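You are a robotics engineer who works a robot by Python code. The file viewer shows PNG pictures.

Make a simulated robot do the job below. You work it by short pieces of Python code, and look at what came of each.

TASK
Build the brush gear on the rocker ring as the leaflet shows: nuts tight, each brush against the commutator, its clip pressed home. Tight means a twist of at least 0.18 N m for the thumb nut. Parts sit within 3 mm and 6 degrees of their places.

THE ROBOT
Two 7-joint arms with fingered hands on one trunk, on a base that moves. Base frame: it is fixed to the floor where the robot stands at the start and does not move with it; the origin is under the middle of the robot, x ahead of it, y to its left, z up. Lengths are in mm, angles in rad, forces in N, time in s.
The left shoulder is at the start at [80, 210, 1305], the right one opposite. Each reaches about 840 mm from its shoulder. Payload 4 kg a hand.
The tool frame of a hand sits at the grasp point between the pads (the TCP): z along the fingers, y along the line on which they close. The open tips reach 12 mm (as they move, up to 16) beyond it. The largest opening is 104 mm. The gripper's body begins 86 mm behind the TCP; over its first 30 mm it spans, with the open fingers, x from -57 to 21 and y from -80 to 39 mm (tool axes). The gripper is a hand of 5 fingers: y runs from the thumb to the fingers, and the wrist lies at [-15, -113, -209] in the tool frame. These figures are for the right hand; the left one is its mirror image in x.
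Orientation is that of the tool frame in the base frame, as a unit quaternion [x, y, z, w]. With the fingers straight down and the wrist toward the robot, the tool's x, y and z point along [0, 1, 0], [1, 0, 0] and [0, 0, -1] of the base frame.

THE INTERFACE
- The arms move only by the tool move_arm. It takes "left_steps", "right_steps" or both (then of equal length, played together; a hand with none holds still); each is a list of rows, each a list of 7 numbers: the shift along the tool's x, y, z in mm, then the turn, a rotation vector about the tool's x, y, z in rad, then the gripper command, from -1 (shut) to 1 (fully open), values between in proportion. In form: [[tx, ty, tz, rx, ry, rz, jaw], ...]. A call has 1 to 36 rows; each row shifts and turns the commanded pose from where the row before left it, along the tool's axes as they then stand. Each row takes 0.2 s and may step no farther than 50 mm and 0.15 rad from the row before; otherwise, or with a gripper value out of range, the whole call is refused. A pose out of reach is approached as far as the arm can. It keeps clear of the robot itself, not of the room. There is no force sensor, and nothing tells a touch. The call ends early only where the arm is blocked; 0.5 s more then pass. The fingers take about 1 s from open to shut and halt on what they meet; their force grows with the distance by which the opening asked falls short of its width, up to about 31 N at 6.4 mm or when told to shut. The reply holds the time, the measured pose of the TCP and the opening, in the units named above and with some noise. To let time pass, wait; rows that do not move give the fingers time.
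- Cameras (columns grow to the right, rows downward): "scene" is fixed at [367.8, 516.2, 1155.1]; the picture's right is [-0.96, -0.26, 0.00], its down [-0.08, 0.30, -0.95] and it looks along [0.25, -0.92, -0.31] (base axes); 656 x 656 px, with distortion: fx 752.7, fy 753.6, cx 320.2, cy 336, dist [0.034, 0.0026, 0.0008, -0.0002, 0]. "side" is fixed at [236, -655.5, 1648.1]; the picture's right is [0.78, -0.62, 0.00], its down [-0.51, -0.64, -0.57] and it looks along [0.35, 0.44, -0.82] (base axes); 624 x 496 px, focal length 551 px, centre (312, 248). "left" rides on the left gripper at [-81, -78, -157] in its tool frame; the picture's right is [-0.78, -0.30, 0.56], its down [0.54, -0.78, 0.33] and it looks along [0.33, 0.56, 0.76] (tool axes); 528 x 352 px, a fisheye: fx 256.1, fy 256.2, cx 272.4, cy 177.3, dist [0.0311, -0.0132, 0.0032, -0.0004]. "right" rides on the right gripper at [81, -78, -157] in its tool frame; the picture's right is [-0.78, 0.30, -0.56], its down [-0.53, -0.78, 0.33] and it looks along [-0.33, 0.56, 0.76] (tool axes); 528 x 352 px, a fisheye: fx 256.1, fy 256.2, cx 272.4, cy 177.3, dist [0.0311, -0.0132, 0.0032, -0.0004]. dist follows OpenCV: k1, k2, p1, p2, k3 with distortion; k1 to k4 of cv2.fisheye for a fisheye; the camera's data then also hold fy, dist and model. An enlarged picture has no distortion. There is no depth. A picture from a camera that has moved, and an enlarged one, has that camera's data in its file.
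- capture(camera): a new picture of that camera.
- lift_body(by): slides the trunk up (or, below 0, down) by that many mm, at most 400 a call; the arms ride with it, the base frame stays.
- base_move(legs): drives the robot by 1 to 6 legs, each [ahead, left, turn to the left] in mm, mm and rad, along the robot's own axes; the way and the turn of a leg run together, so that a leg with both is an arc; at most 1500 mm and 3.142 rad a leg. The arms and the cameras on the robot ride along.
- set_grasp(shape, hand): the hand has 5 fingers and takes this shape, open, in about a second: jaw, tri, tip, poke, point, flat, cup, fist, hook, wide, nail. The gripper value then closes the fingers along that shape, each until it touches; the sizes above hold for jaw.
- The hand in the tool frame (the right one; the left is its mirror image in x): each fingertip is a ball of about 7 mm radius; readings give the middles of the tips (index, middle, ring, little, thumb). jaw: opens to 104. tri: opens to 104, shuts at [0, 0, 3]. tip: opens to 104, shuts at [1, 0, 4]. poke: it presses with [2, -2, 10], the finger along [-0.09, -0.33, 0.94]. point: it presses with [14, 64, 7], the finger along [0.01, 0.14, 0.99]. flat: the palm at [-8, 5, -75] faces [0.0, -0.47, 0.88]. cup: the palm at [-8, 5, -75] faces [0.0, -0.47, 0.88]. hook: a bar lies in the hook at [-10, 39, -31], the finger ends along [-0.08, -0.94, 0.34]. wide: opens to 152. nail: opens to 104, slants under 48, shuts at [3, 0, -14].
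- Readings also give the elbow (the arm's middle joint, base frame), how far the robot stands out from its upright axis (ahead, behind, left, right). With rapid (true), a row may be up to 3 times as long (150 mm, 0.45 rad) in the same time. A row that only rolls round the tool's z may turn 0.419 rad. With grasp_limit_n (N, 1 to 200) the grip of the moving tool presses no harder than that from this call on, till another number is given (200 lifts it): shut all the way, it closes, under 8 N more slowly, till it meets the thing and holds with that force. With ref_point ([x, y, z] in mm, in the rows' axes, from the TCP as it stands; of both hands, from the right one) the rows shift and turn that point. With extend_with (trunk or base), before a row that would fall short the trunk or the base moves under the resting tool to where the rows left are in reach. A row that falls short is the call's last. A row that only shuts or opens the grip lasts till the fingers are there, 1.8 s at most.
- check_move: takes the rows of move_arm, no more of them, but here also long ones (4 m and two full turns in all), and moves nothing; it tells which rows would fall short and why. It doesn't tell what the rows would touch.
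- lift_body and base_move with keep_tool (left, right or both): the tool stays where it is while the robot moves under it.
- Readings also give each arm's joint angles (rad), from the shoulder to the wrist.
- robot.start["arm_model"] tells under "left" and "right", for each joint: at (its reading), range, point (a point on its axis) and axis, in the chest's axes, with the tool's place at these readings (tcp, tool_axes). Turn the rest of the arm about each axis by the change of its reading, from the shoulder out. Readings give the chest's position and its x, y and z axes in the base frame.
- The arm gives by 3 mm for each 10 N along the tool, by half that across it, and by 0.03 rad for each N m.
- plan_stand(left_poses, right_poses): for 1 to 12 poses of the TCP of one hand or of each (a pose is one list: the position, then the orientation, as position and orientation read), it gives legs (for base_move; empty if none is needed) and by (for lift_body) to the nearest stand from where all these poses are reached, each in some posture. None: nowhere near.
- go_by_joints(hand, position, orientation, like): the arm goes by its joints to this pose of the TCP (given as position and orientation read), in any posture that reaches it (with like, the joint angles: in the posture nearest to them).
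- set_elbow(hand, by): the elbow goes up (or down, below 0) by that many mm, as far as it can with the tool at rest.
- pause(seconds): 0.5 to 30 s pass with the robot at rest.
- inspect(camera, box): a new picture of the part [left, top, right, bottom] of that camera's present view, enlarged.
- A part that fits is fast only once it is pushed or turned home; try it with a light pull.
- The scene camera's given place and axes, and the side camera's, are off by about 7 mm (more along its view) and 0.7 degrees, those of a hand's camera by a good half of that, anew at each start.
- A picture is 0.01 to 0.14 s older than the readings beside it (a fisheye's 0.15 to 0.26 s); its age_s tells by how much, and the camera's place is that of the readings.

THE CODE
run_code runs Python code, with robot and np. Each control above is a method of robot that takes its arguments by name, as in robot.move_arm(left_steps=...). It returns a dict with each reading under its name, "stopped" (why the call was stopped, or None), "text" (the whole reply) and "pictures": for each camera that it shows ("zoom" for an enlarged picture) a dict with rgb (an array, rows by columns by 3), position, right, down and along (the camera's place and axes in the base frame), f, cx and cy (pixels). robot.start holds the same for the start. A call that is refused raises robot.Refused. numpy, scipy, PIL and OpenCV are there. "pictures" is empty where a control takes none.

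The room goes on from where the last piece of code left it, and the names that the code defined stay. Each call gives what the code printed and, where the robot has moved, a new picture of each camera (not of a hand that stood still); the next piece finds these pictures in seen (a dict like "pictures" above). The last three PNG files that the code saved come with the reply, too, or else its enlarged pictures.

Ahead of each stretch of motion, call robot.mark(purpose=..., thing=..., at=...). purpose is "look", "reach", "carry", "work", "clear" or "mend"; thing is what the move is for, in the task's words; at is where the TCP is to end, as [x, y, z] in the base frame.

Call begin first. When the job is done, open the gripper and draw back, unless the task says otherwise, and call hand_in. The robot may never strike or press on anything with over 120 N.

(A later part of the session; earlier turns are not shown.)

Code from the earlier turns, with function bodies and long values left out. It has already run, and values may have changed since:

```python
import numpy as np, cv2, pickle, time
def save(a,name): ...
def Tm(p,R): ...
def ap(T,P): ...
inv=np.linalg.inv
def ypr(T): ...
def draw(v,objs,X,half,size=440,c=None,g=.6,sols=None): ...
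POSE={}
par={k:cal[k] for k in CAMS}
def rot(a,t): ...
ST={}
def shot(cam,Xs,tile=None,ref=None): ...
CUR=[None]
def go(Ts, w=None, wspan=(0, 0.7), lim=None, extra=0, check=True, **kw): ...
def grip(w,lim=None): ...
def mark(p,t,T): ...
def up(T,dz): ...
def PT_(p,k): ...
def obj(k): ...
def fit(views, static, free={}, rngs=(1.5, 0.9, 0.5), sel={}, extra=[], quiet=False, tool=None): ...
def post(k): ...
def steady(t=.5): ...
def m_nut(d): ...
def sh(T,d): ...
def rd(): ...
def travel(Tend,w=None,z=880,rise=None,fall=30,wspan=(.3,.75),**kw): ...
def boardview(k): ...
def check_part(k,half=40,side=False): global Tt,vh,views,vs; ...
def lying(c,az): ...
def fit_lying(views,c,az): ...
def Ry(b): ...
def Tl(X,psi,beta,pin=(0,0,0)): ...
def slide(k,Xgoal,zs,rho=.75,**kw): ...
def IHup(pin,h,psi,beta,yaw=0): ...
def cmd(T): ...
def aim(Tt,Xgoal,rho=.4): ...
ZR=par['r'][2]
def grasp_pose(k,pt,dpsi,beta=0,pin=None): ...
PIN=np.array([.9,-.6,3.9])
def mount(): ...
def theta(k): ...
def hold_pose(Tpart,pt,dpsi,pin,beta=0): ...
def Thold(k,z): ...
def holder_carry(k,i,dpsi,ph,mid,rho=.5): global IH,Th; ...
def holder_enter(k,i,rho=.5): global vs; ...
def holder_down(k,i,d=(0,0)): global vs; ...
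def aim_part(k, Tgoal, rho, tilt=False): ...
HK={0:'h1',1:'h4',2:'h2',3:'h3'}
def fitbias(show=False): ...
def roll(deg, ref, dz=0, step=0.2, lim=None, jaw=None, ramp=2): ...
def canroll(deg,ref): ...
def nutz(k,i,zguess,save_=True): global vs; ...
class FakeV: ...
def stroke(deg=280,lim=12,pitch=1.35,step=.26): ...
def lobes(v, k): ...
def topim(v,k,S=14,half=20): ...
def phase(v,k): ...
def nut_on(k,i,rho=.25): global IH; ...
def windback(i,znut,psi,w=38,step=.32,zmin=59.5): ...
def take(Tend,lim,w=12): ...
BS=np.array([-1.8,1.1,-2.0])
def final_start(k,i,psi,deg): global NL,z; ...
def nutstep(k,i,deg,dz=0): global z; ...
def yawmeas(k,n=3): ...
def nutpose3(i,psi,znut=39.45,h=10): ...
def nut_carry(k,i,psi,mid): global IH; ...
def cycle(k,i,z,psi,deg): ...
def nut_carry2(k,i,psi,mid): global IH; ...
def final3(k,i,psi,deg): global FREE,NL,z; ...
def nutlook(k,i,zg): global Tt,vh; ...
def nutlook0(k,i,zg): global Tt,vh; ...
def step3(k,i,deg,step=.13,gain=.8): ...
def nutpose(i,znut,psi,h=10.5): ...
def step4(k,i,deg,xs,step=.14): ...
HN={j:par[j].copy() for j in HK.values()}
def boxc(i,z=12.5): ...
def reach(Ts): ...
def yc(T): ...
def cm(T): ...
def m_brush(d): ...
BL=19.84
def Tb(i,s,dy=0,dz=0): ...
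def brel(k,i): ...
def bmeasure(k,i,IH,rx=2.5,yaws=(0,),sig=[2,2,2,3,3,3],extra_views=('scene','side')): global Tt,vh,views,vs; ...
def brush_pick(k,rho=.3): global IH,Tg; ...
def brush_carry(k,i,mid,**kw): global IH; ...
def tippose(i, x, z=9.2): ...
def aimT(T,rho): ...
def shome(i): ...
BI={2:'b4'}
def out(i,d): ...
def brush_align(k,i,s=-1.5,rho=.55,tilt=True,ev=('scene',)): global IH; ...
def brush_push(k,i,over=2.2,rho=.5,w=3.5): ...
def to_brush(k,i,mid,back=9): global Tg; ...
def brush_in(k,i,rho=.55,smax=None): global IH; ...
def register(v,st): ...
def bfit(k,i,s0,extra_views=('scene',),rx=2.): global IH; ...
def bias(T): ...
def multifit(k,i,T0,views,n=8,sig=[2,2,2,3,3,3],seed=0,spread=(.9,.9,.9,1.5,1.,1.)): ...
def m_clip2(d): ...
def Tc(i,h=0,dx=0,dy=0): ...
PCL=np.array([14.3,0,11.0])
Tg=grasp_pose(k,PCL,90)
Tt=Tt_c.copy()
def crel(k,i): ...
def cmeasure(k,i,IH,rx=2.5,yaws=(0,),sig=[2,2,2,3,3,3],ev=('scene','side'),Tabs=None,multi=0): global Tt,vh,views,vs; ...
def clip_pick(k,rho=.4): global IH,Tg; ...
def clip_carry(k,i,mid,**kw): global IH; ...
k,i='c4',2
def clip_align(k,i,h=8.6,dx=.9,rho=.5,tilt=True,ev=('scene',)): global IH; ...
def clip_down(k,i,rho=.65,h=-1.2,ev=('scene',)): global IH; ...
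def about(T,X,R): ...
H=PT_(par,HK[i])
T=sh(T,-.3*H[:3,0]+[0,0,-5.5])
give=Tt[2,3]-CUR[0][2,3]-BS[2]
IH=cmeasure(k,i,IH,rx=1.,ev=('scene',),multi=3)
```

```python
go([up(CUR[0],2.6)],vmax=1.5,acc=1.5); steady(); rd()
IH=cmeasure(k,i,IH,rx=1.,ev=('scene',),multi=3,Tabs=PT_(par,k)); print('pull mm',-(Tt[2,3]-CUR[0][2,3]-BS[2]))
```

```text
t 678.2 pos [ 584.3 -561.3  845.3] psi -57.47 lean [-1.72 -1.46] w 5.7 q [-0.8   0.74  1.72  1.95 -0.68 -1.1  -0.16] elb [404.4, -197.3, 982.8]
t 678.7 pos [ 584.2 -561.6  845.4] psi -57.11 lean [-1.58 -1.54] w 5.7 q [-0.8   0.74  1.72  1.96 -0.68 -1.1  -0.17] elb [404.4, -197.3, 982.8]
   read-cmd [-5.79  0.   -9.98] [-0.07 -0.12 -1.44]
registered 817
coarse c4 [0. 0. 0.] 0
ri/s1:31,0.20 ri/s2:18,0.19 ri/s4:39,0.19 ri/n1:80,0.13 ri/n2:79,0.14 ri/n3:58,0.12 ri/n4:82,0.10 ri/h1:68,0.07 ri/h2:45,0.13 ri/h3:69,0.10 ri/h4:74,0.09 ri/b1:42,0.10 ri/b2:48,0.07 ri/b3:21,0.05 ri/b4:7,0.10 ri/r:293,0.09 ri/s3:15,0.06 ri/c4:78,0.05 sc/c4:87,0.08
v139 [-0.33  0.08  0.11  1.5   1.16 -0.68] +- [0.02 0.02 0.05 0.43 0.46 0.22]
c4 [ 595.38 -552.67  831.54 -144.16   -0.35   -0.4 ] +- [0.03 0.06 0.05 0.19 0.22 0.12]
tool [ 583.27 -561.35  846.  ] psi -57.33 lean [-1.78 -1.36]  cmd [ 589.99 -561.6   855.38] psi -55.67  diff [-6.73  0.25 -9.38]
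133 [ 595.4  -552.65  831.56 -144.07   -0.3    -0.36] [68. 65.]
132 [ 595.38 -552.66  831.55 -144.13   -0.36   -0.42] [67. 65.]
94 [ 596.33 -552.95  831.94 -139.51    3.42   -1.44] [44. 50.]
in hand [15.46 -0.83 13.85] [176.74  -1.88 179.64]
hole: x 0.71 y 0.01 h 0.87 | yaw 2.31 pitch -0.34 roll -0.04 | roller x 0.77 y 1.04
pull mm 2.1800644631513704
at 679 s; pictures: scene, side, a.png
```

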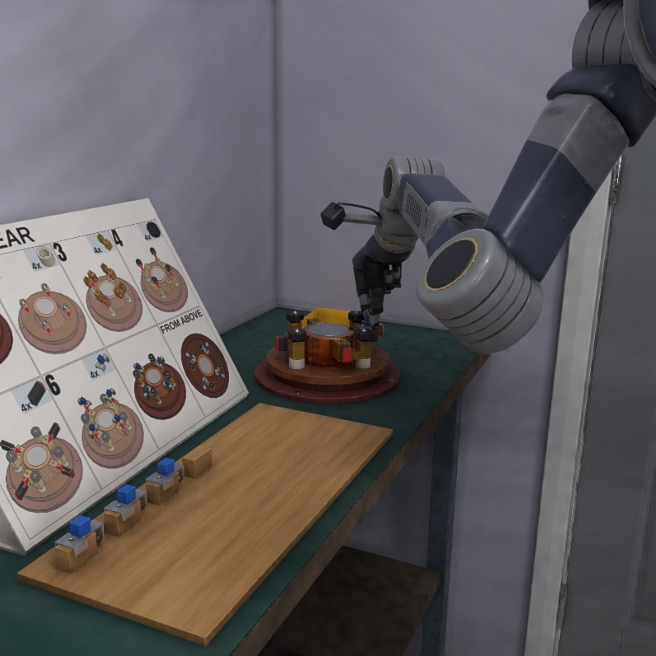

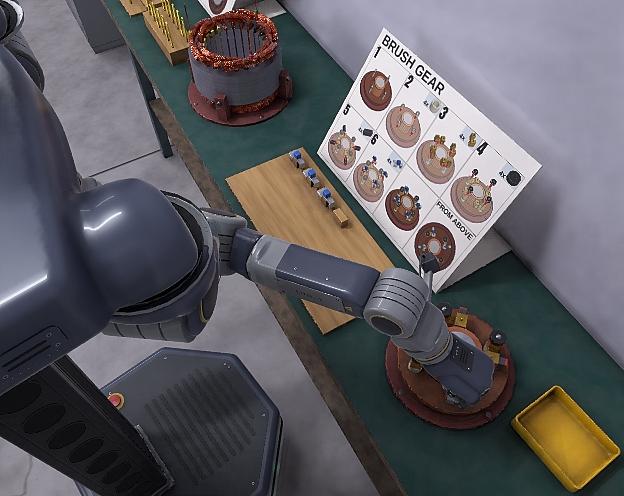

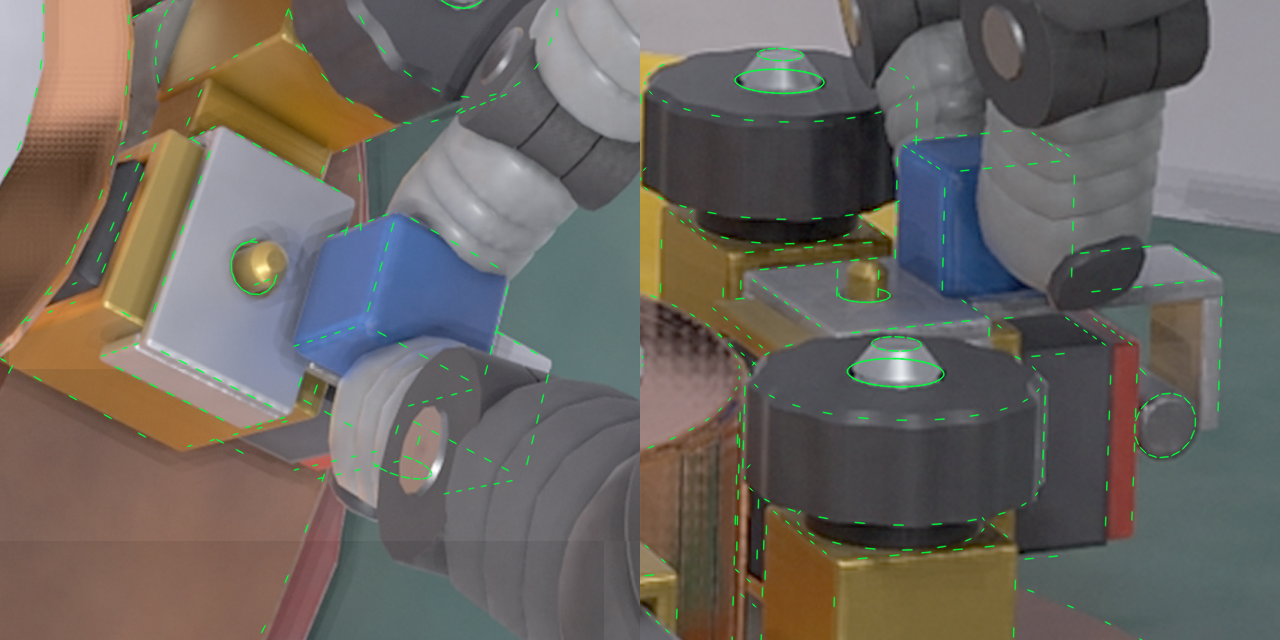

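```python
CI={2:'c4'}
def to_clip(k,mid,w0=14.5):
    global Tg
    mark('clear','clip',up(CUR[0],25))
    grip(w0,10)
    Tg=grasp_pose(k,PCL,90); mark('reach','clip',Tg)
    go([up(CUR[0],20),up(CUR[0],50)]+[cm(m) for m in mid]+[cm(up(Tg,60)),cm(up(Tg,22))],w=27,wspan=(.25,.6),vmax=38,blend=12,v_start=3,acc=7)
    steady(); check_part(k)
BS[:]=[-3.6,-1.0,-6.6]
to_clip('c3',[Tl([645,-340,890],-30,0,PIN)])
```

```text
t 680.3 pos [ 582.3 -562.   848.1] psi -57.47 lean [-1.8 -1.6] w 13.5 q [-0.79  0.74  1.72  1.96 -0.68 -1.11 -0.17] elb [407.4, -197.2, 987.0]
tips [[0.2, 13.7, 3.5], [-7.8, -3.9, -49.1], [-25.3, -7.5, -57.6], [-36.3, -7.6, -63.2], [-0.3, -15.1, 2.8]]
t 685.3 pos [ 701.1 -119.8  825.4] psi -9.24 lean [-0.17 -0.15] w 25.1 q [-1.45  0.92  1.45  1.43 -1.07 -0.96  0.28] elb [284.2, -120.6, 1021.2]
t 685.8 pos [ 701.1 -119.8  825.5] psi -9.24 lean [-0.17 -0.15] w 25.1 q [-1.45  0.92  1.45  1.43 -1.07 -0.96  0.28] elb [284.2, -120.6, 1021.2]
ri/s2:5,0.06 ri/n3:18,0.08 ri/n4:24,0.08 ri/h2:6,0.07 ri/h3:5,0.14 ri/h4:12,0.07 ri/c1:135,0.09 ri/c2:132,0.07 ri/c4:22,0.09 ri/r:23,0.07 ri/c3:103,0.06 sc/c3:127,0.05
v140 [ 0.04 -0.85 -0.1   1.03  4.65 -1.09] +- [0.05 0.02 0.08 0.33 1.27 0.26]
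c3 [ 702.18 -104.26  790.09  -99.1 ] +- [0.04 0.07 0.05 0.11]
tool [ 700.86 -119.61  826.39] psi -9.31 lean [-0.36 -0.24]  cmd [ 695.07 -117.7   833.62] psi -7.58  diff [ 5.8  -1.91 -7.23]
   read-cmd [ 6.03 -2.1  -8.12] [-0.15  0.17 -1.67]
moved [ 0.05 -0.03 -0.03  0.08]
at 686 s; pictures: scene, right, side, a.png
```

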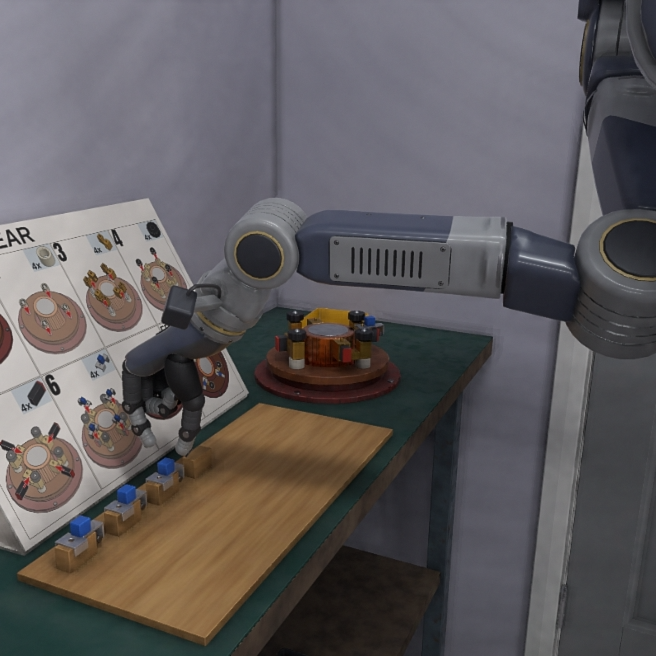

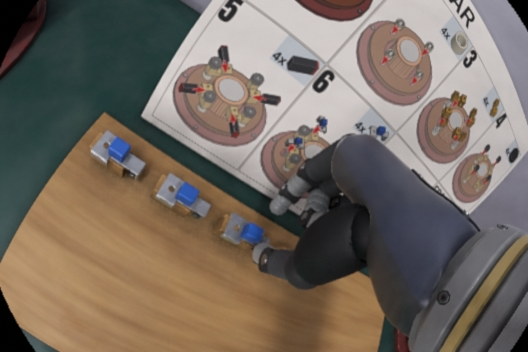

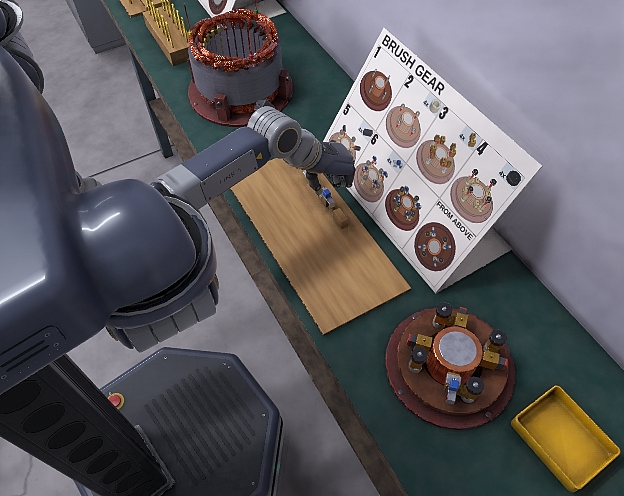

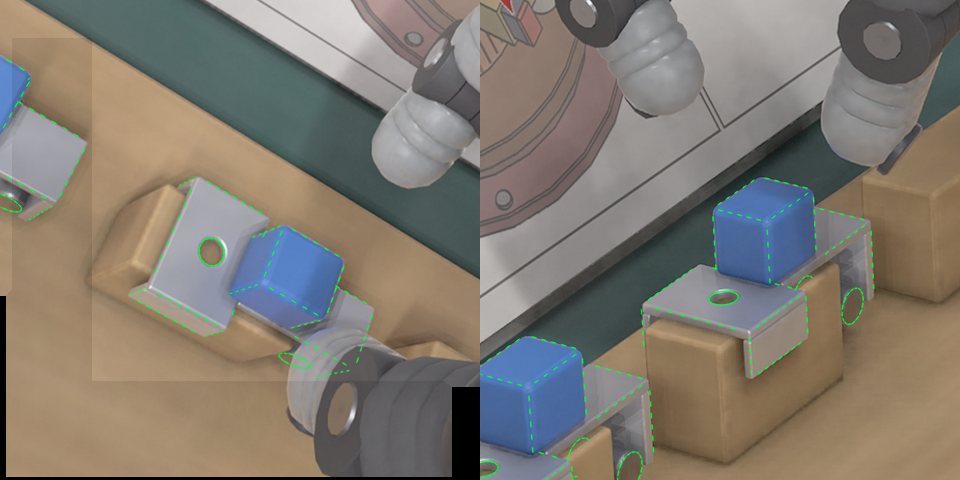

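```python
Tt_c=Tt.copy()
def station_check(ii,name='a.png'):
    vs=shot('scene',[ap(Tc(i),[10,0,0]) for i in ii]+[post(i)+[0,0,30] for i in ii]); vd=shot('side',[ap(Tc(i),[10,0,0]) for i in ii])
    fr={}
    for i in ii:
        fr[HK[i]]=[.2,.2,.1,1.5,.2,.2]; fr[BI[i]]=[1,1,.4,1.5,1,1]
        if i in CI: fr[CI[i]]=[1,1,1,2,1.5,1.5]
    fit([vs,vd],[],fr,rngs=(1.,.6,.4),quiet=True)
    for i in ii:
        print('station',i,'holder yaw off %.2f'%((par[HK[i]][3]-HN[HK[i]][3]+180)%360-180),'z %.2f'%(par[HK[i]][2]-ZR),'brush nose radius %.2f'%np.linalg.norm(ap(PT_(par,BI[i]),[-BL,0,10])[:2]-par['r'][:2]))
        brel(BI[i],i)
        if i in CI:
            crel(CI[i],i); R=inv(PT_(HN,HK[i])@Tm([-4.01,-31.94,25.24],np.eye(3)))@PT_(par,CI[i]); print('   clip vs nominal',R[:3,3],ypr(R))
    al=[obj(j) for j in POSE]; S=min(700,1500//len(ii))
    save(np.vstack([np.hstack([draw(v,al,ap(Tc(i),[10,0,-3]),30,S) for i in ii]) for v in (vs,vd)]),name)
station_check([2])
```

```text
station 2 holder yaw off -1.02 z 13.68 brush nose radius 40.67
nose: depth 25.82  y 0.00  z -0.41 | yaw -0.53 pitch 0.14 roll -0.30
hole: x 0.27 y -0.13 h 0.62 | yaw 1.70 pitch -0.19 roll 0.34 | roller x 0.30 y 0.71
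   clip vs nominal [-0.06  0.11  0.52] [ 0.69 -0.13 -0.03]
at 686 s; pictures: a.png
```

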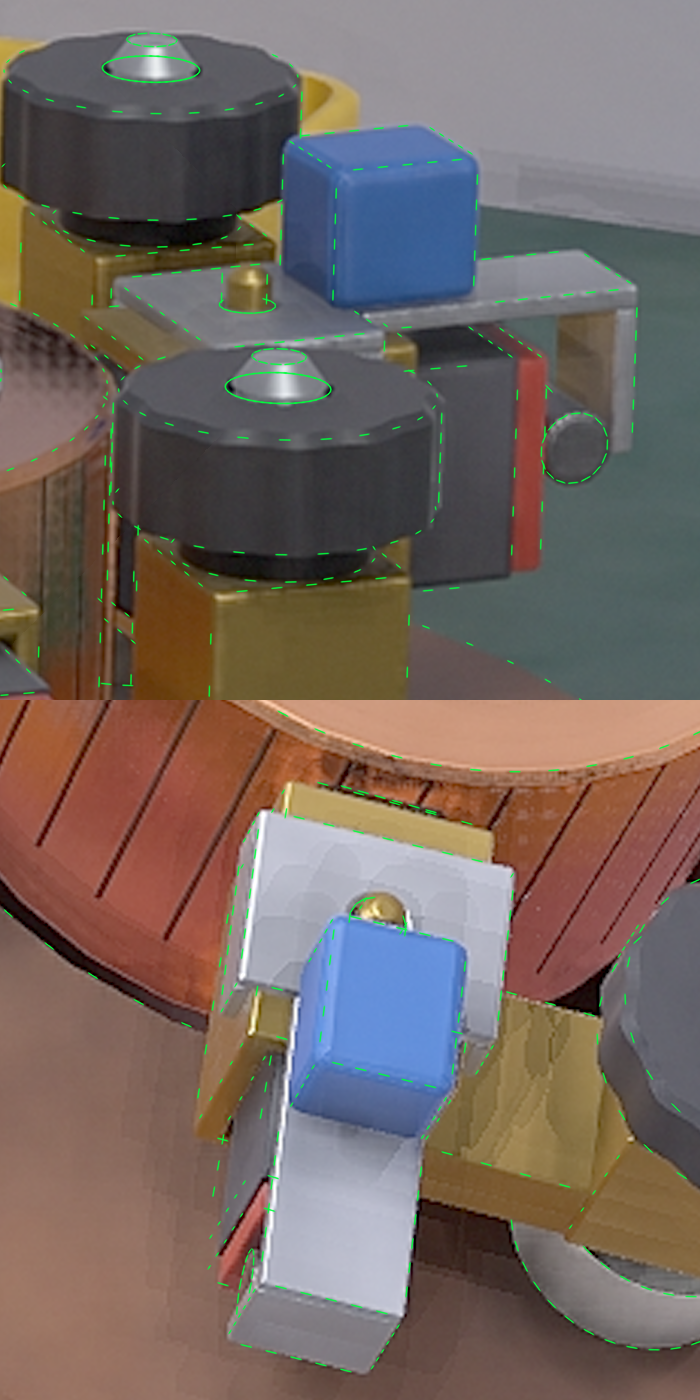

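```python
Tt=Tt_c.copy()
k,i='c3',3
BS[:]=[-3.5,-1.3,-6.7]
clip_pick(k)
clip_carry(k,i,[Tl([690,-380,900],12,0,PIN)])
```

```text
t 686.9 pos [ 701.1 -120.   804.1] psi -9.33 lean [-0.34 -0.14] w 23.9 q [-1.44  0.88  1.46  1.39 -1.06 -0.92  0.31] elb [285.3, -127.0, 1012.5]
   read-cmd [ 6.29 -2.49 -7.8 ] [-0.14  0.33 -1.97]
knob in hand [ 1.41 -1.41  3.01]
t 688.4 pos [ 700.8 -119.1  805. ] psi -8.92 lean [-0.32  0.03] w 6.7 q [-1.44  0.88  1.46  1.39 -1.05 -0.92  0.3 ] elb [285.3, -127.0, 1012.5]
tips [[1.4, 10.1, 4.1], [-8.7, -2.7, -51.8], [-25.0, -7.3, -59.7], [-35.6, -7.0, -66.4], [0.0, -11.4, 3.2]]
t 692.5 pos [ 682.3 -581.1  865.9] psi 33.79 lean [-0.21 -0.15] w 6.5 q [ 0.14  0.94  1.17  1.29 -0.2  -1.84 -1.7 ] elb [513.8, -370.5, 1023.9]
t 693.0 pos [ 682.  -580.6  866. ] psi 33.79 lean [-0.21 -0.15] w 6.5 q [ 0.14  0.93  1.17  1.29 -0.2  -1.84 -1.7 ] elb [514.4, -370.3, 1020.7]
   read-cmd [-5.53 -4.63 -7.38] [ 0.17  0.33 -1.74]
registered 881
coarse c3 [-0.5  2.   0.5] 0
ri/s1:22,0.29 ri/s2:42,0.17 ri/s4:29,0.20 ri/n1:80,0.11 ri/n2:77,0.11 ri/n3:85,0.15 ri/n4:79,0.18 ri/h1:65,0.10 ri/h2:48,0.15 ri/h3:62,0.09 ri/h4:69,0.09 ri/b1:44,0.14 ri/b2:20,0.07 ri/b3:28,0.04 ri/b4:21,0.08 ri/c4:107,0.11 ri/r:287,0.06 ri/s3:12,0.09 ri/c3:89,0.06 sc/c3:106,0.09
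v141 [-0.29  0.44  0.54 -0.91  1.22 -1.39] +- [0.03 0.02 0.05 0.45 0.45 0.19]
c3 [ 672.44 -565.99  851.69  -54.73   -1.22    0.17] +- [0.04 0.04 0.04 0.12 0.17 0.16]
tool [ 682.03 -579.94  866.23] psi 33.93 lean [-0.16 -0.2 ]  cmd [ 687.53 -575.97  873.38] psi 35.53  diff [-5.5  -3.97 -7.15]
in hand [16.95 -0.11 14.52] [178.65  -0.23 179.03]
hole: x 2.27 y -0.00 h 20.99 | yaw 1.34 pitch 0.50 roll -1.13 | roller x 2.16 y 0.34
at 693 s; pictures: scene, right, side, a.png
```

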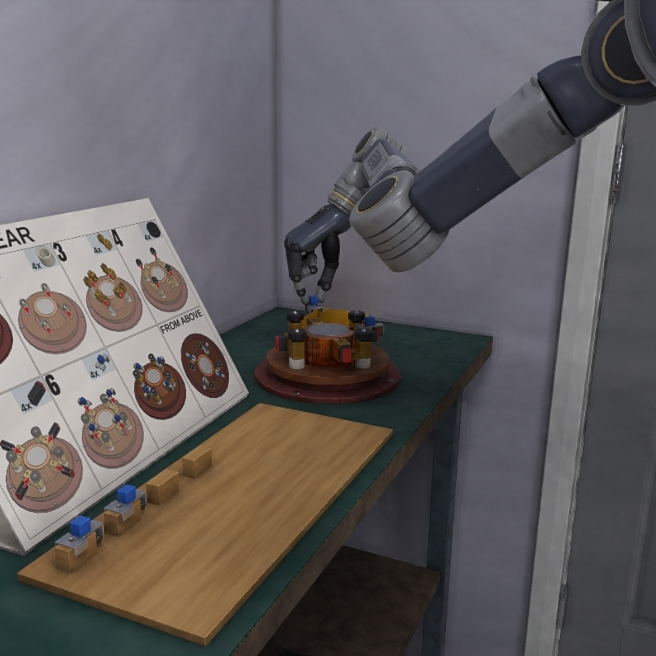

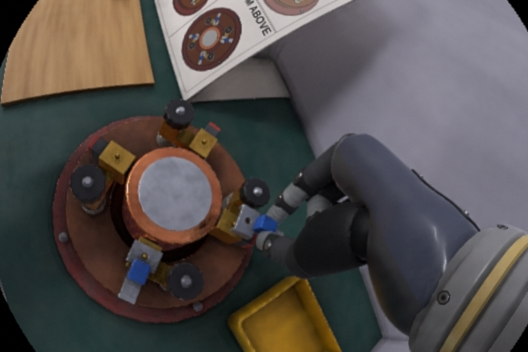

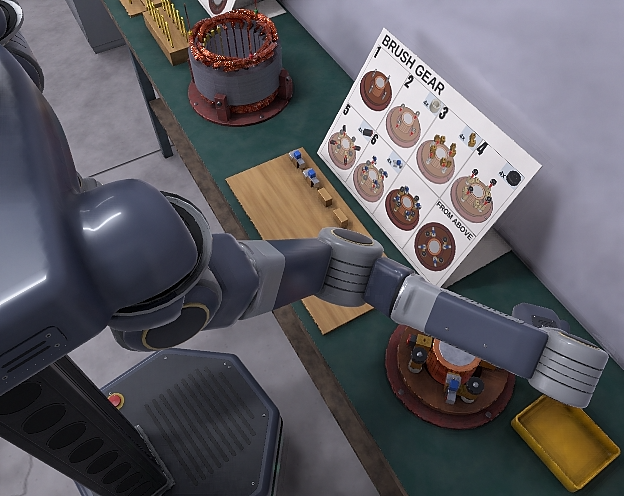

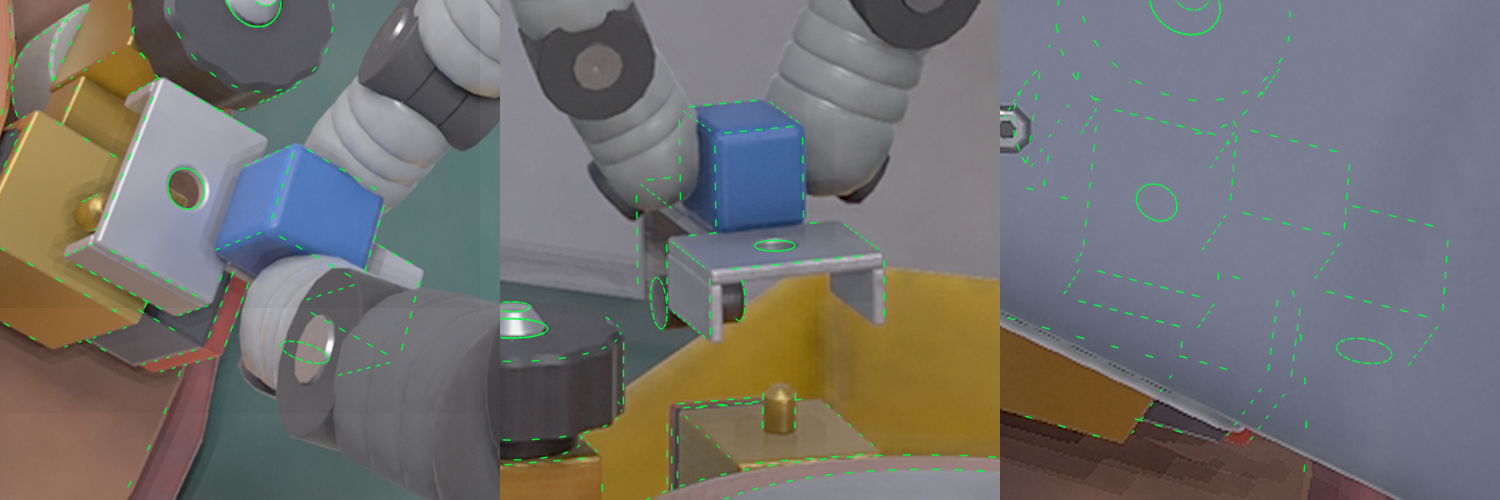

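```python
BS[:]=[-3.3,-2.0,-7.0]
n,e=clip_align(k,i,dx=.7)
```

```text
hole: x 2.27 y -0.00 h 20.99 | yaw 1.34 pitch 0.50 roll -1.13 | roller x 2.16 y 0.34
t 694.8 pos [ 679.4 -580.   852.2] psi 32.78 lean [ 1.43 -0.26] w 6.5 q [ 0.11  0.91  1.22  1.31 -0.18 -1.8  -1.72] elb [511.4, -365.1, 1016.6]
t 695.3 pos [ 679.3 -580.   852.2] psi 32.62 lean [ 1.33 -0.2 ] w 6.5 q [ 0.11  0.91  1.22  1.31 -0.18 -1.8  -1.72] elb [511.4, -365.1, 1016.6]
registered 885
coarse c3 [0. 0. 0.] 0
ri/s1:16,0.24 ri/s2:41,0.19 ri/s4:29,0.28 ri/n1:77,0.10 ri/n2:68,0.14 ri/n3:86,0.15 ri/n4:79,0.14 ri/h1:63,0.06 ri/h2:46,0.15 ri/h3:53,0.06 ri/h4:69,0.09 ri/b1:44,0.14 ri/b2:21,0.09 ri/b3:13,0.05 ri/b4:24,0.12 ri/c4:121,0.10 ri/r:288,0.06 ri/s3:18,0.10 ri/c3:89,0.05 sc/c3:98,0.07
v142 [ 0.12  0.23  0.38 -0.52  1.16 -2.04] +- [0.02 0.02 0.05 0.45 0.43 0.2 ]
c3 [ 670.38 -564.94  837.98  -56.2    -0.34   -0.55] +- [0.03 0.04 0.04 0.12 0.18 0.19]
tool [ 679.38 -579.13  852.56] psi 32.66 lean [ 1.27 -0.18]  cmd [ 686.48 -575.88  861.05] psi 34.19  diff [-7.1  -3.25 -8.5 ]
in hand [17.02 -0.17 14.32] [178.85  -0.3  178.71]
hole: x 0.17 y -1.11 h 7.29 | yaw -0.13 pitch -0.22 roll -0.26 | roller x 0.22 y -1.22
hole: x 0.17 y -1.11 h 7.29 | yaw -0.13 pitch -0.22 roll -0.26 | roller x 0.22 y -1.22
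at 695 s; pictures: scene, right, side, a.png
```

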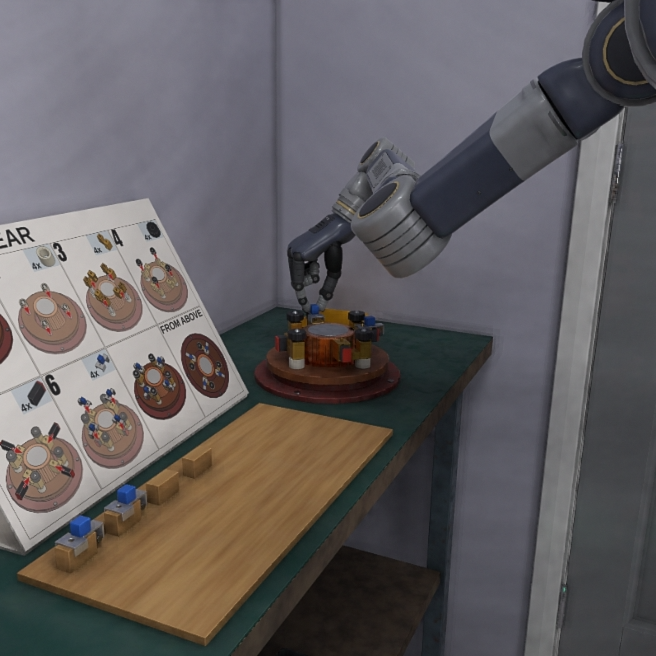

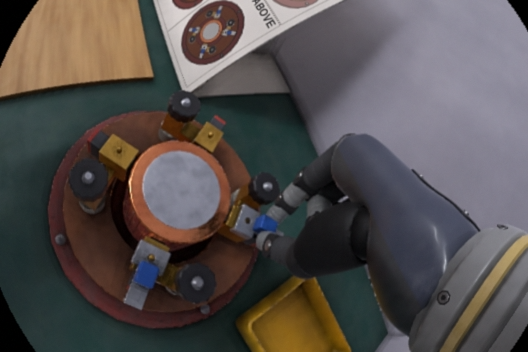

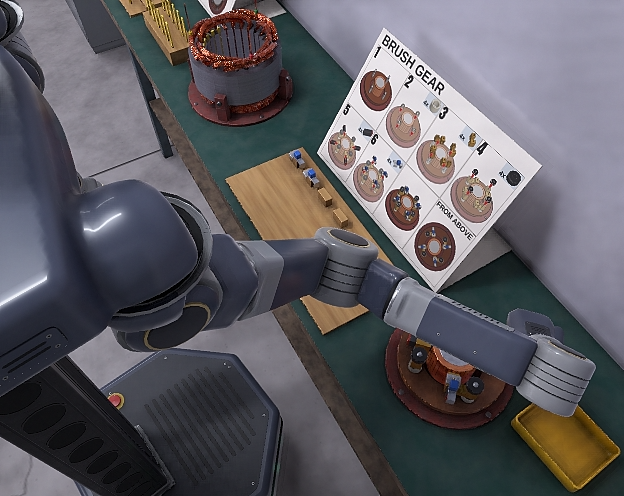

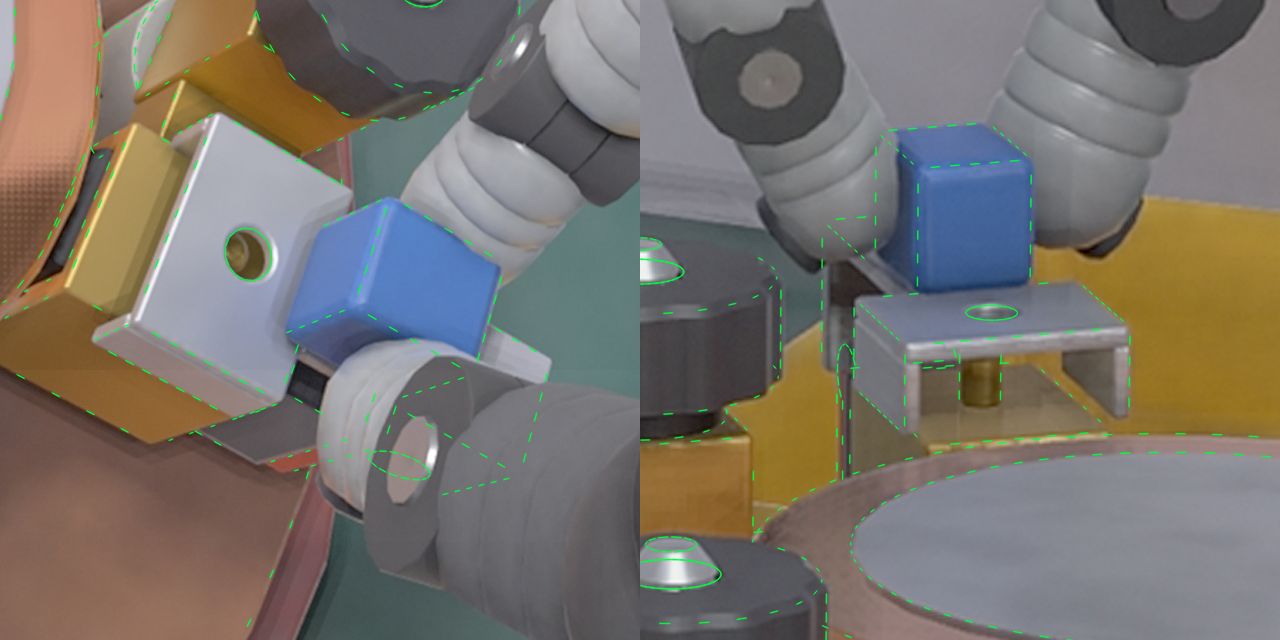

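```python
def clip_down(k,i,rho=.65,h=2.2,ev=('scene',)):
    global IH
    h0=crel(k,i)[0][2]; T=aim_part(k,Tc(i,0,.1),rho)
    go([up(T,max(7.6,h0-.6)),up(T,h)],vmax=1.6,acc=1.,blend=.2,v_start=.6,v_end=.8); steady(); rd()
    IH=cmeasure(k,i,IH,rx=1.5,ev=ev,multi=3); print(ST['right_fingertips'],'give z %.1f'%(Tt[2,3]-CUR[0][2,3]-BS[2]))
BS[:]=[-3.8,-2.2,-7.7]
clip_down(k,i)
```

```text
hole: x 0.17 y -1.11 h 7.29 | yaw -0.13 pitch -0.22 roll -0.26 | roller x 0.22 y -1.22
t 696.8 pos [ 679.4 -577.5  849.5] psi 32.62 lean [ 1.33 -0.2 ] w 6.5 q [ 0.11  0.9   1.22  1.31 -0.17 -1.79 -1.72] elb [508.5, -364.6, 1012.9]
t 697.3 pos [ 679.2 -578.   849.7] psi 32.62 lean [ 1.48 -0.16] w 6.5 q [ 0.11  0.91  1.22  1.31 -0.17 -1.79 -1.72] elb [508.5, -364.6, 1012.9]
   read-cmd [-8.13 -2.49 -5.98] [-0.02 -0.14 -1.7 ]
registered 879
coarse c3 [0. 0. 0.] 0
ri/s1:16,0.28 ri/s2:43,0.19 ri/s4:29,0.25 ri/n1:77,0.14 ri/n2:66,0.12 ri/n3:86,0.15 ri/n4:81,0.13 ri/h1:62,0.05 ri/h2:45,0.15 ri/h3:53,0.09 ri/h4:68,0.10 ri/b1:43,0.15 ri/b2:20,0.07 ri/b3:11,0.13 ri/b4:21,0.09 ri/c4:120,0.10 ri/r:288,0.06 ri/s3:18,0.08 ri/c3:88,0.05 sc/c3:96,0.09
v143 [ 0.64  0.6   0.3   0.83  1.4  -1.78] +- [0.02 0.02 0.04 0.45 0.42 0.2 ]
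c3 [ 671.16 -564.23  834.37  -56.22   -0.22   -0.58] +- [0.04 0.04 0.04 0.13 0.18 0.19]
tool [ 680.1  -578.37  849.02] psi 32.65 lean [ 1.3  -0.24]  cmd [ 687.33 -575.51  855.68] psi 34.32  diff [-7.23 -2.86 -6.66]
145 [ 671.17 -564.23  834.37  -56.26   -0.22   -0.59] [73. 72.]
144 [ 671.16 -564.24  834.37  -56.16   -0.25   -0.68] [73. 71.]
77 [ 672.38 -563.97  834.9   -53.04    4.14   -1.91] [38. 39.]
in hand [16.96 -0.14 14.38] [178.9   -0.33 178.84]
hole: x 0.00 y -0.05 h 3.68 | yaw -0.19 pitch -0.26 roll -0.14 | roller x 0.06 y -0.17
[[1.4, 10.1, 4.1], [-8.9, -1.9, -59.0], [-25.0, -4.2, -66.5], [-37.3, -5.6, -69.9], [1.0, -11.4, 3.9]] give z 1.0
at 697 s; pictures: scene, right, side, a.png
```

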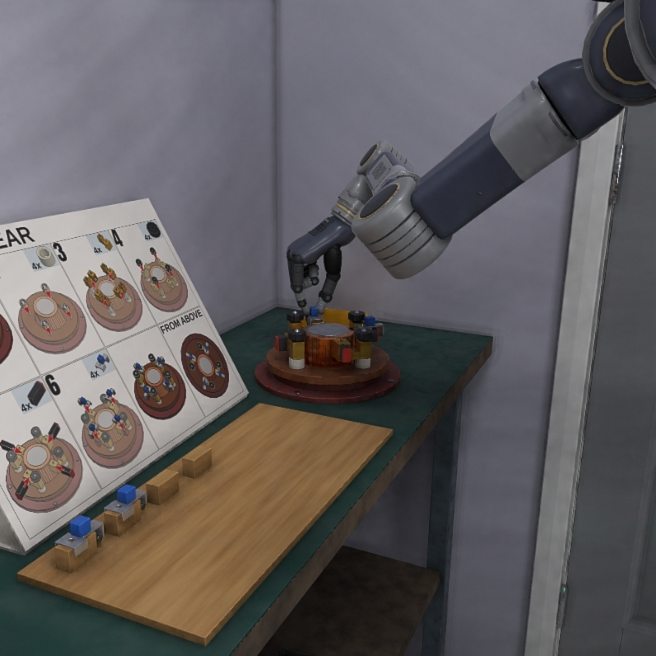

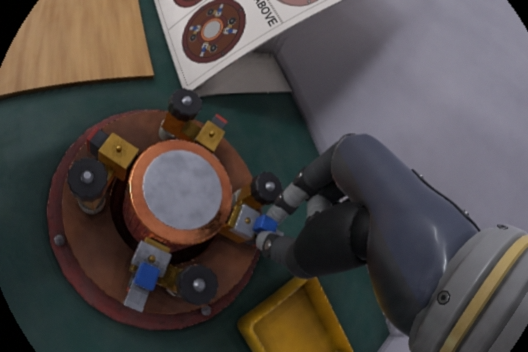

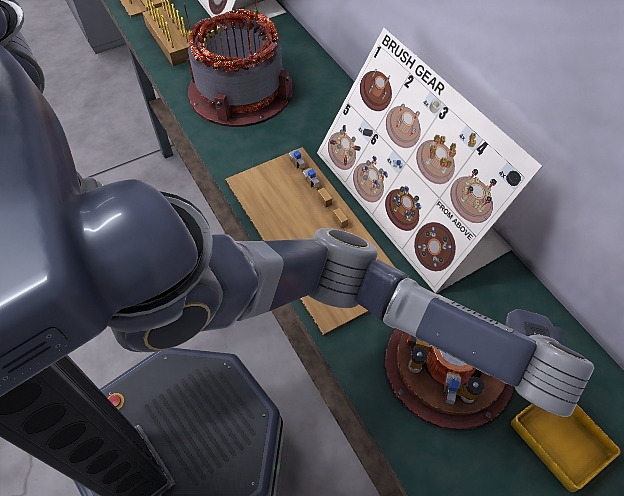

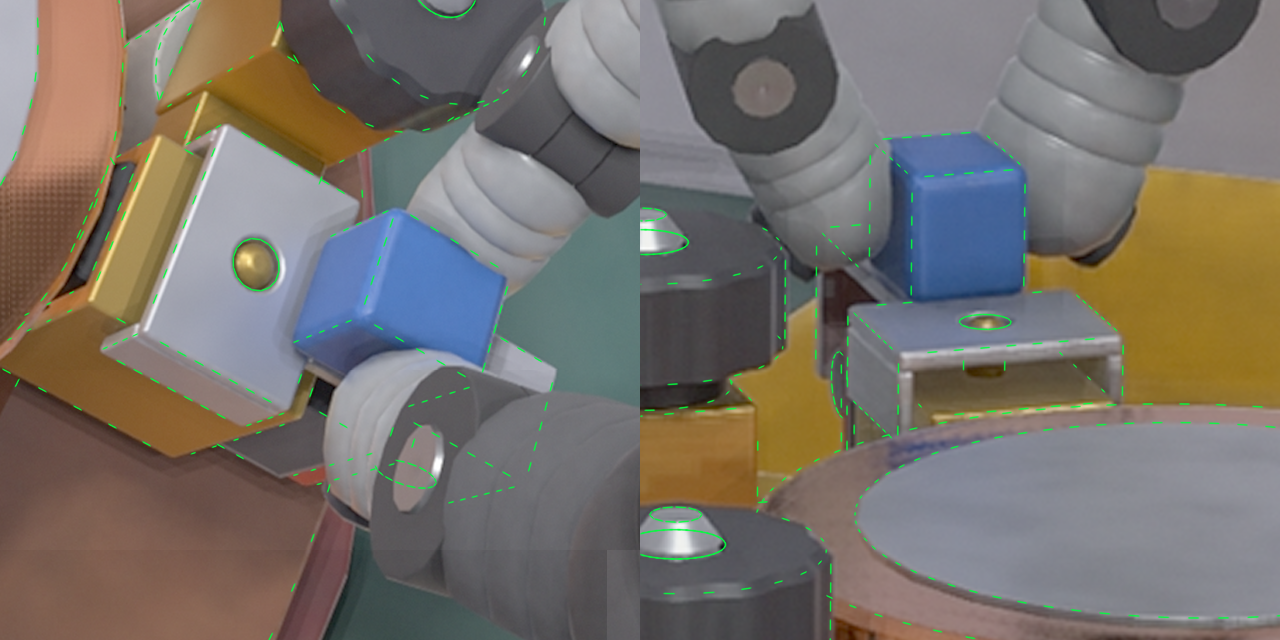

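```python
def clip_press(k,i,lim=22,over=7.8,ev=('scene',)):
    global IH
    h0=crel(k,i)[0][2]; g=Tt[2,3]-CUR[0][2,3]-BS[2]
    mark('work','clip',Tc(i,.6)@inv(IH))
    grip(0,lim)
    go([up(CUR[0],-(h0-.6+over-g))],vmax=2,acc=1.,v_start=.8,v_end=.8); steady(); rd()
    IH=cmeasure(k,i,IH,rx=1.5,ev=ev,multi=3); print(ST['right_fingertips'],'give z %.1f'%(Tt[2,3]-CUR[0][2,3]-BS[2]))
clip_press(k,i)
```

```text
hole: x 0.00 y -0.05 h 3.68 | yaw -0.19 pitch -0.26 roll -0.14 | roller x 0.06 y -0.17
t 697.9 pos [ 679.3 -578.   849.8] psi 32.62 lean [ 1.48 -0.16] w 5.0 q [ 0.11  0.91  1.22  1.31 -0.17 -1.79 -1.72] elb [508.5, -364.6, 1012.9]
tips [[1.4, 10.1, 4.1], [-8.9, -1.9, -59.0], [-25.1, -4.7, -65.2], [-37.3, -5.6, -69.9], [0.5, -9.8, 3.1]]
t 699.3 pos [ 681.4 -579.1  844.9] psi 32.63 lean [ 1.63 -0.37] w 4.8 q [ 0.11  0.9   1.23  1.3  -0.16 -1.78 -1.73] elb [506.9, -362.6, 1013.9]
t 699.8 pos [ 681.4 -579.1  844.8] psi 32.63 lean [ 1.63 -0.37] w 4.8 q [ 0.11  0.9   1.23  1.3  -0.16 -1.78 -1.73] elb [506.9, -362.6, 1013.9]
   read-cmd [-5.93 -3.59 -1.04] [-0.23 -0.29 -1.7 ]
registered 878
coarse c3 [ 0.  -0.5  1. ] 0
ri/s1:15,0.25 ri/s2:42,0.18 ri/s4:29,0.29 ri/n1:78,0.13 ri/n2:59,0.13 ri/n3:86,0.12 ri/n4:82,0.13 ri/h1:65,0.06 ri/h2:45,0.15 ri/h3:55,0.06 ri/h4:68,0.09 ri/b1:45,0.14 ri/b2:21,0.09 ri/b3:5,0.16 ri/b4:21,0.08 ri/c4:121,0.10 ri/r:288,0.07 ri/s3:18,0.08 ri/c3:81,0.07 sc/c3:88,0.09
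v144 [-0.3   0.21 -0.9  -0.98  2.92 -1.72] +- [0.02 0.02 0.04 0.45 0.42 0.2 ]
c3 [ 671.18 -564.25  831.35  -55.08   -0.23    0.2 ] +- [0.04 0.04 0.04 0.13 0.18 0.17]
tool [ 680.2  -578.08  844.73] psi 32.59 lean [ 1.61 -0.37]  cmd [ 687.33 -575.51  845.84] psi 34.32  diff [-7.13 -2.57 -1.11]
136 [ 671.19 -564.24  831.37  -54.94   -0.31    0.34] [67. 69.]
135 [ 671.18 -564.24  831.37  -55.06   -0.19    0.34] [67. 68.]
87 [ 671.99 -564.06  831.5   -51.36    2.94   -0.61] [47. 40.]
in hand [16.79 -0.41 13.01] [177.54  -1.57 178.59]
hole: x 0.00 y -0.04 h 0.68 | yaw 1.13 pitch 0.67 roll -0.22 | roller x -0.15 y 0.42
[[1.4, 10.1, 4.1], [-8.9, -1.9, -59.0], [-25.1, -4.3, -65.4], [-37.3, -5.6, -69.9], [0.5, -9.8, 3.1]] give z 6.6
at 700 s; pictures: scene, right, side, a.png
```

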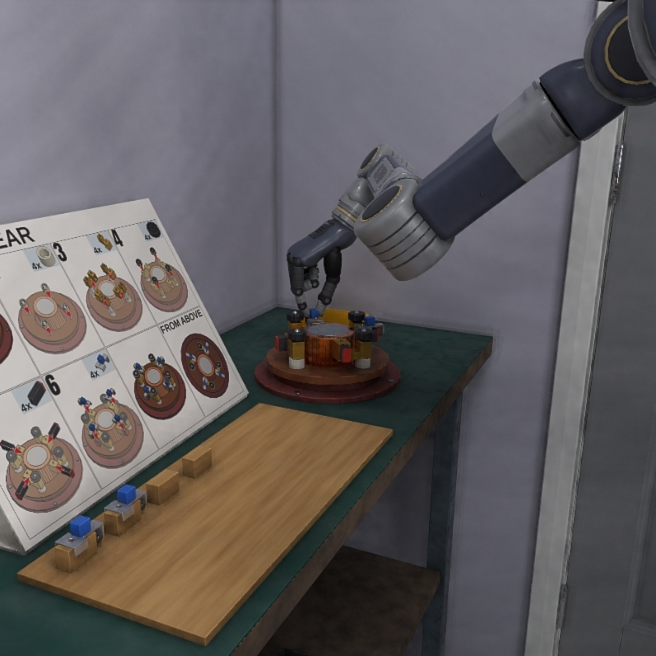

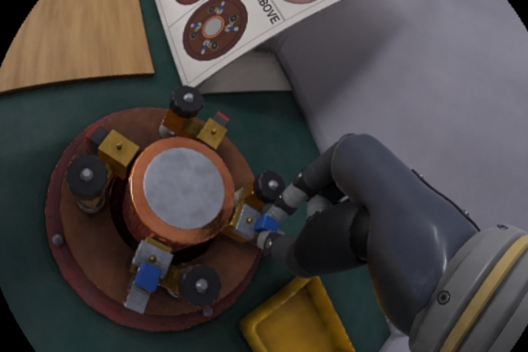

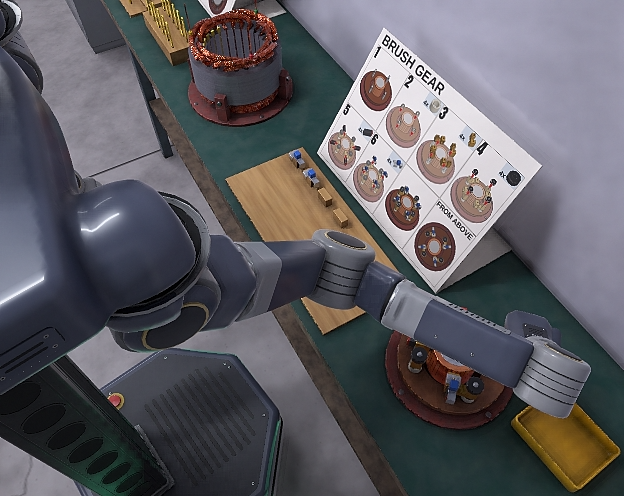

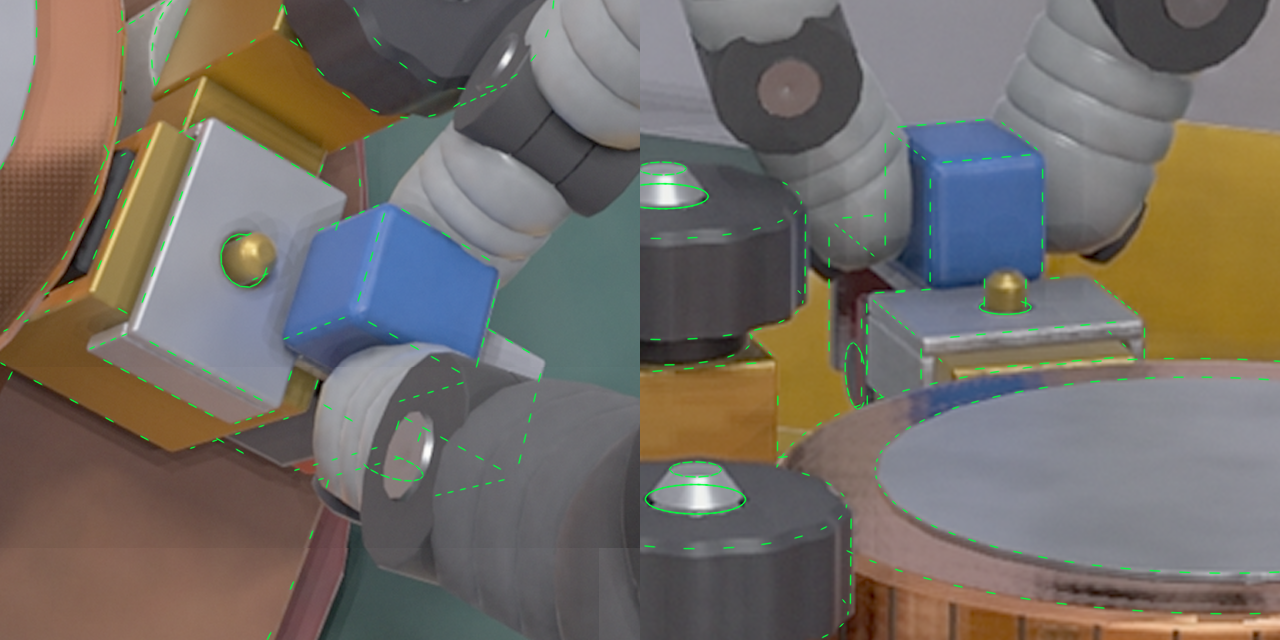

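```python
def clip_pull(k,i,ev=('scene',)):
    global IH
    g=Tt[2,3]-CUR[0][2,3]-BS[2]
    go([up(CUR[0],g+3.7)],vmax=3,acc=1.5,v_end=.8); steady(); rd()
    IH=cmeasure(k,i,IH,rx=1.,ev=ev,multi=3,Tabs=up(PT_(par,k),.3)); print('pull mm %.1f'%-(Tt[2,3]-CUR[0][2,3]-BS[2]))
clip_pull(k,i)
```

```text
t 701.1 pos [ 680.6 -578.6  846.1] psi 32.62 lean [ 1.28 -0.05] w 4.2 q [ 0.11  0.9   1.22  1.3  -0.17 -1.79 -1.72] elb [506.9, -366.2, 1012.8]
t 701.6 pos [ 680.4 -578.7  846.1] psi 32.62 lean [1.23 0.11] w 4.2 q [ 0.11  0.9   1.22  1.3  -0.17 -1.79 -1.72] elb [506.9, -366.2, 1012.8]
   read-cmd [ -6.93  -3.19 -10.03] [ 0.25  0.11 -1.69]
registered 883
coarse c3 [0. 0. 0.] 0
ri/s1:16,0.31 ri/s2:44,0.19 ri/s4:28,0.20 ri/n1:79,0.11 ri/n2:64,0.14 ri/n3:86,0.14 ri/n4:83,0.12 ri/h1:63,0.06 ri/h2:46,0.11 ri/h3:57,0.09 ri/h4:69,0.06 ri/b1:43,0.14 ri/b2:21,0.10 ri/b3:8,0.16 ri/b4:23,0.10 ri/c4:120,0.10 ri/r:286,0.06 ri/s3:18,0.09 ri/c3:82,0.06 sc/c3:86,0.08
v145 [ 0.7  -0.71  0.75  0.13  1.68 -0.34] +- [0.02 0.02 0.05 0.45 0.43 0.2 ]
c3 [ 671.19 -564.19  831.47  -55.11   -0.51    0.19] +- [0.04 0.04 0.04 0.14 0.19 0.19]
tool [ 680.39 -578.15  846.55] psi 32.68 lean [ 1.11 -0.08]  cmd [ 687.33 -575.51  856.13] psi 34.32  diff [-6.95 -2.64 -9.58]
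132 [ 671.19 -564.19  831.48  -55.14   -0.47    0.2 ] [65. 67.]
131 [ 671.21 -564.21  831.47  -54.71   -0.25    0.26] [69. 63.]
84 [ 672.01 -563.99  831.72  -51.31    2.47    0.27] [42. 43.]
in hand [16.89 -0.44 14.87] [177.82  -0.9  178.67]
hole: x -0.04 y -0.01 h 0.79 | yaw 0.93 pitch 0.53 roll -0.38 | roller x -0.16 y 0.33
pull mm 1.9
at 702 s; pictures: scene, side, a.png
```

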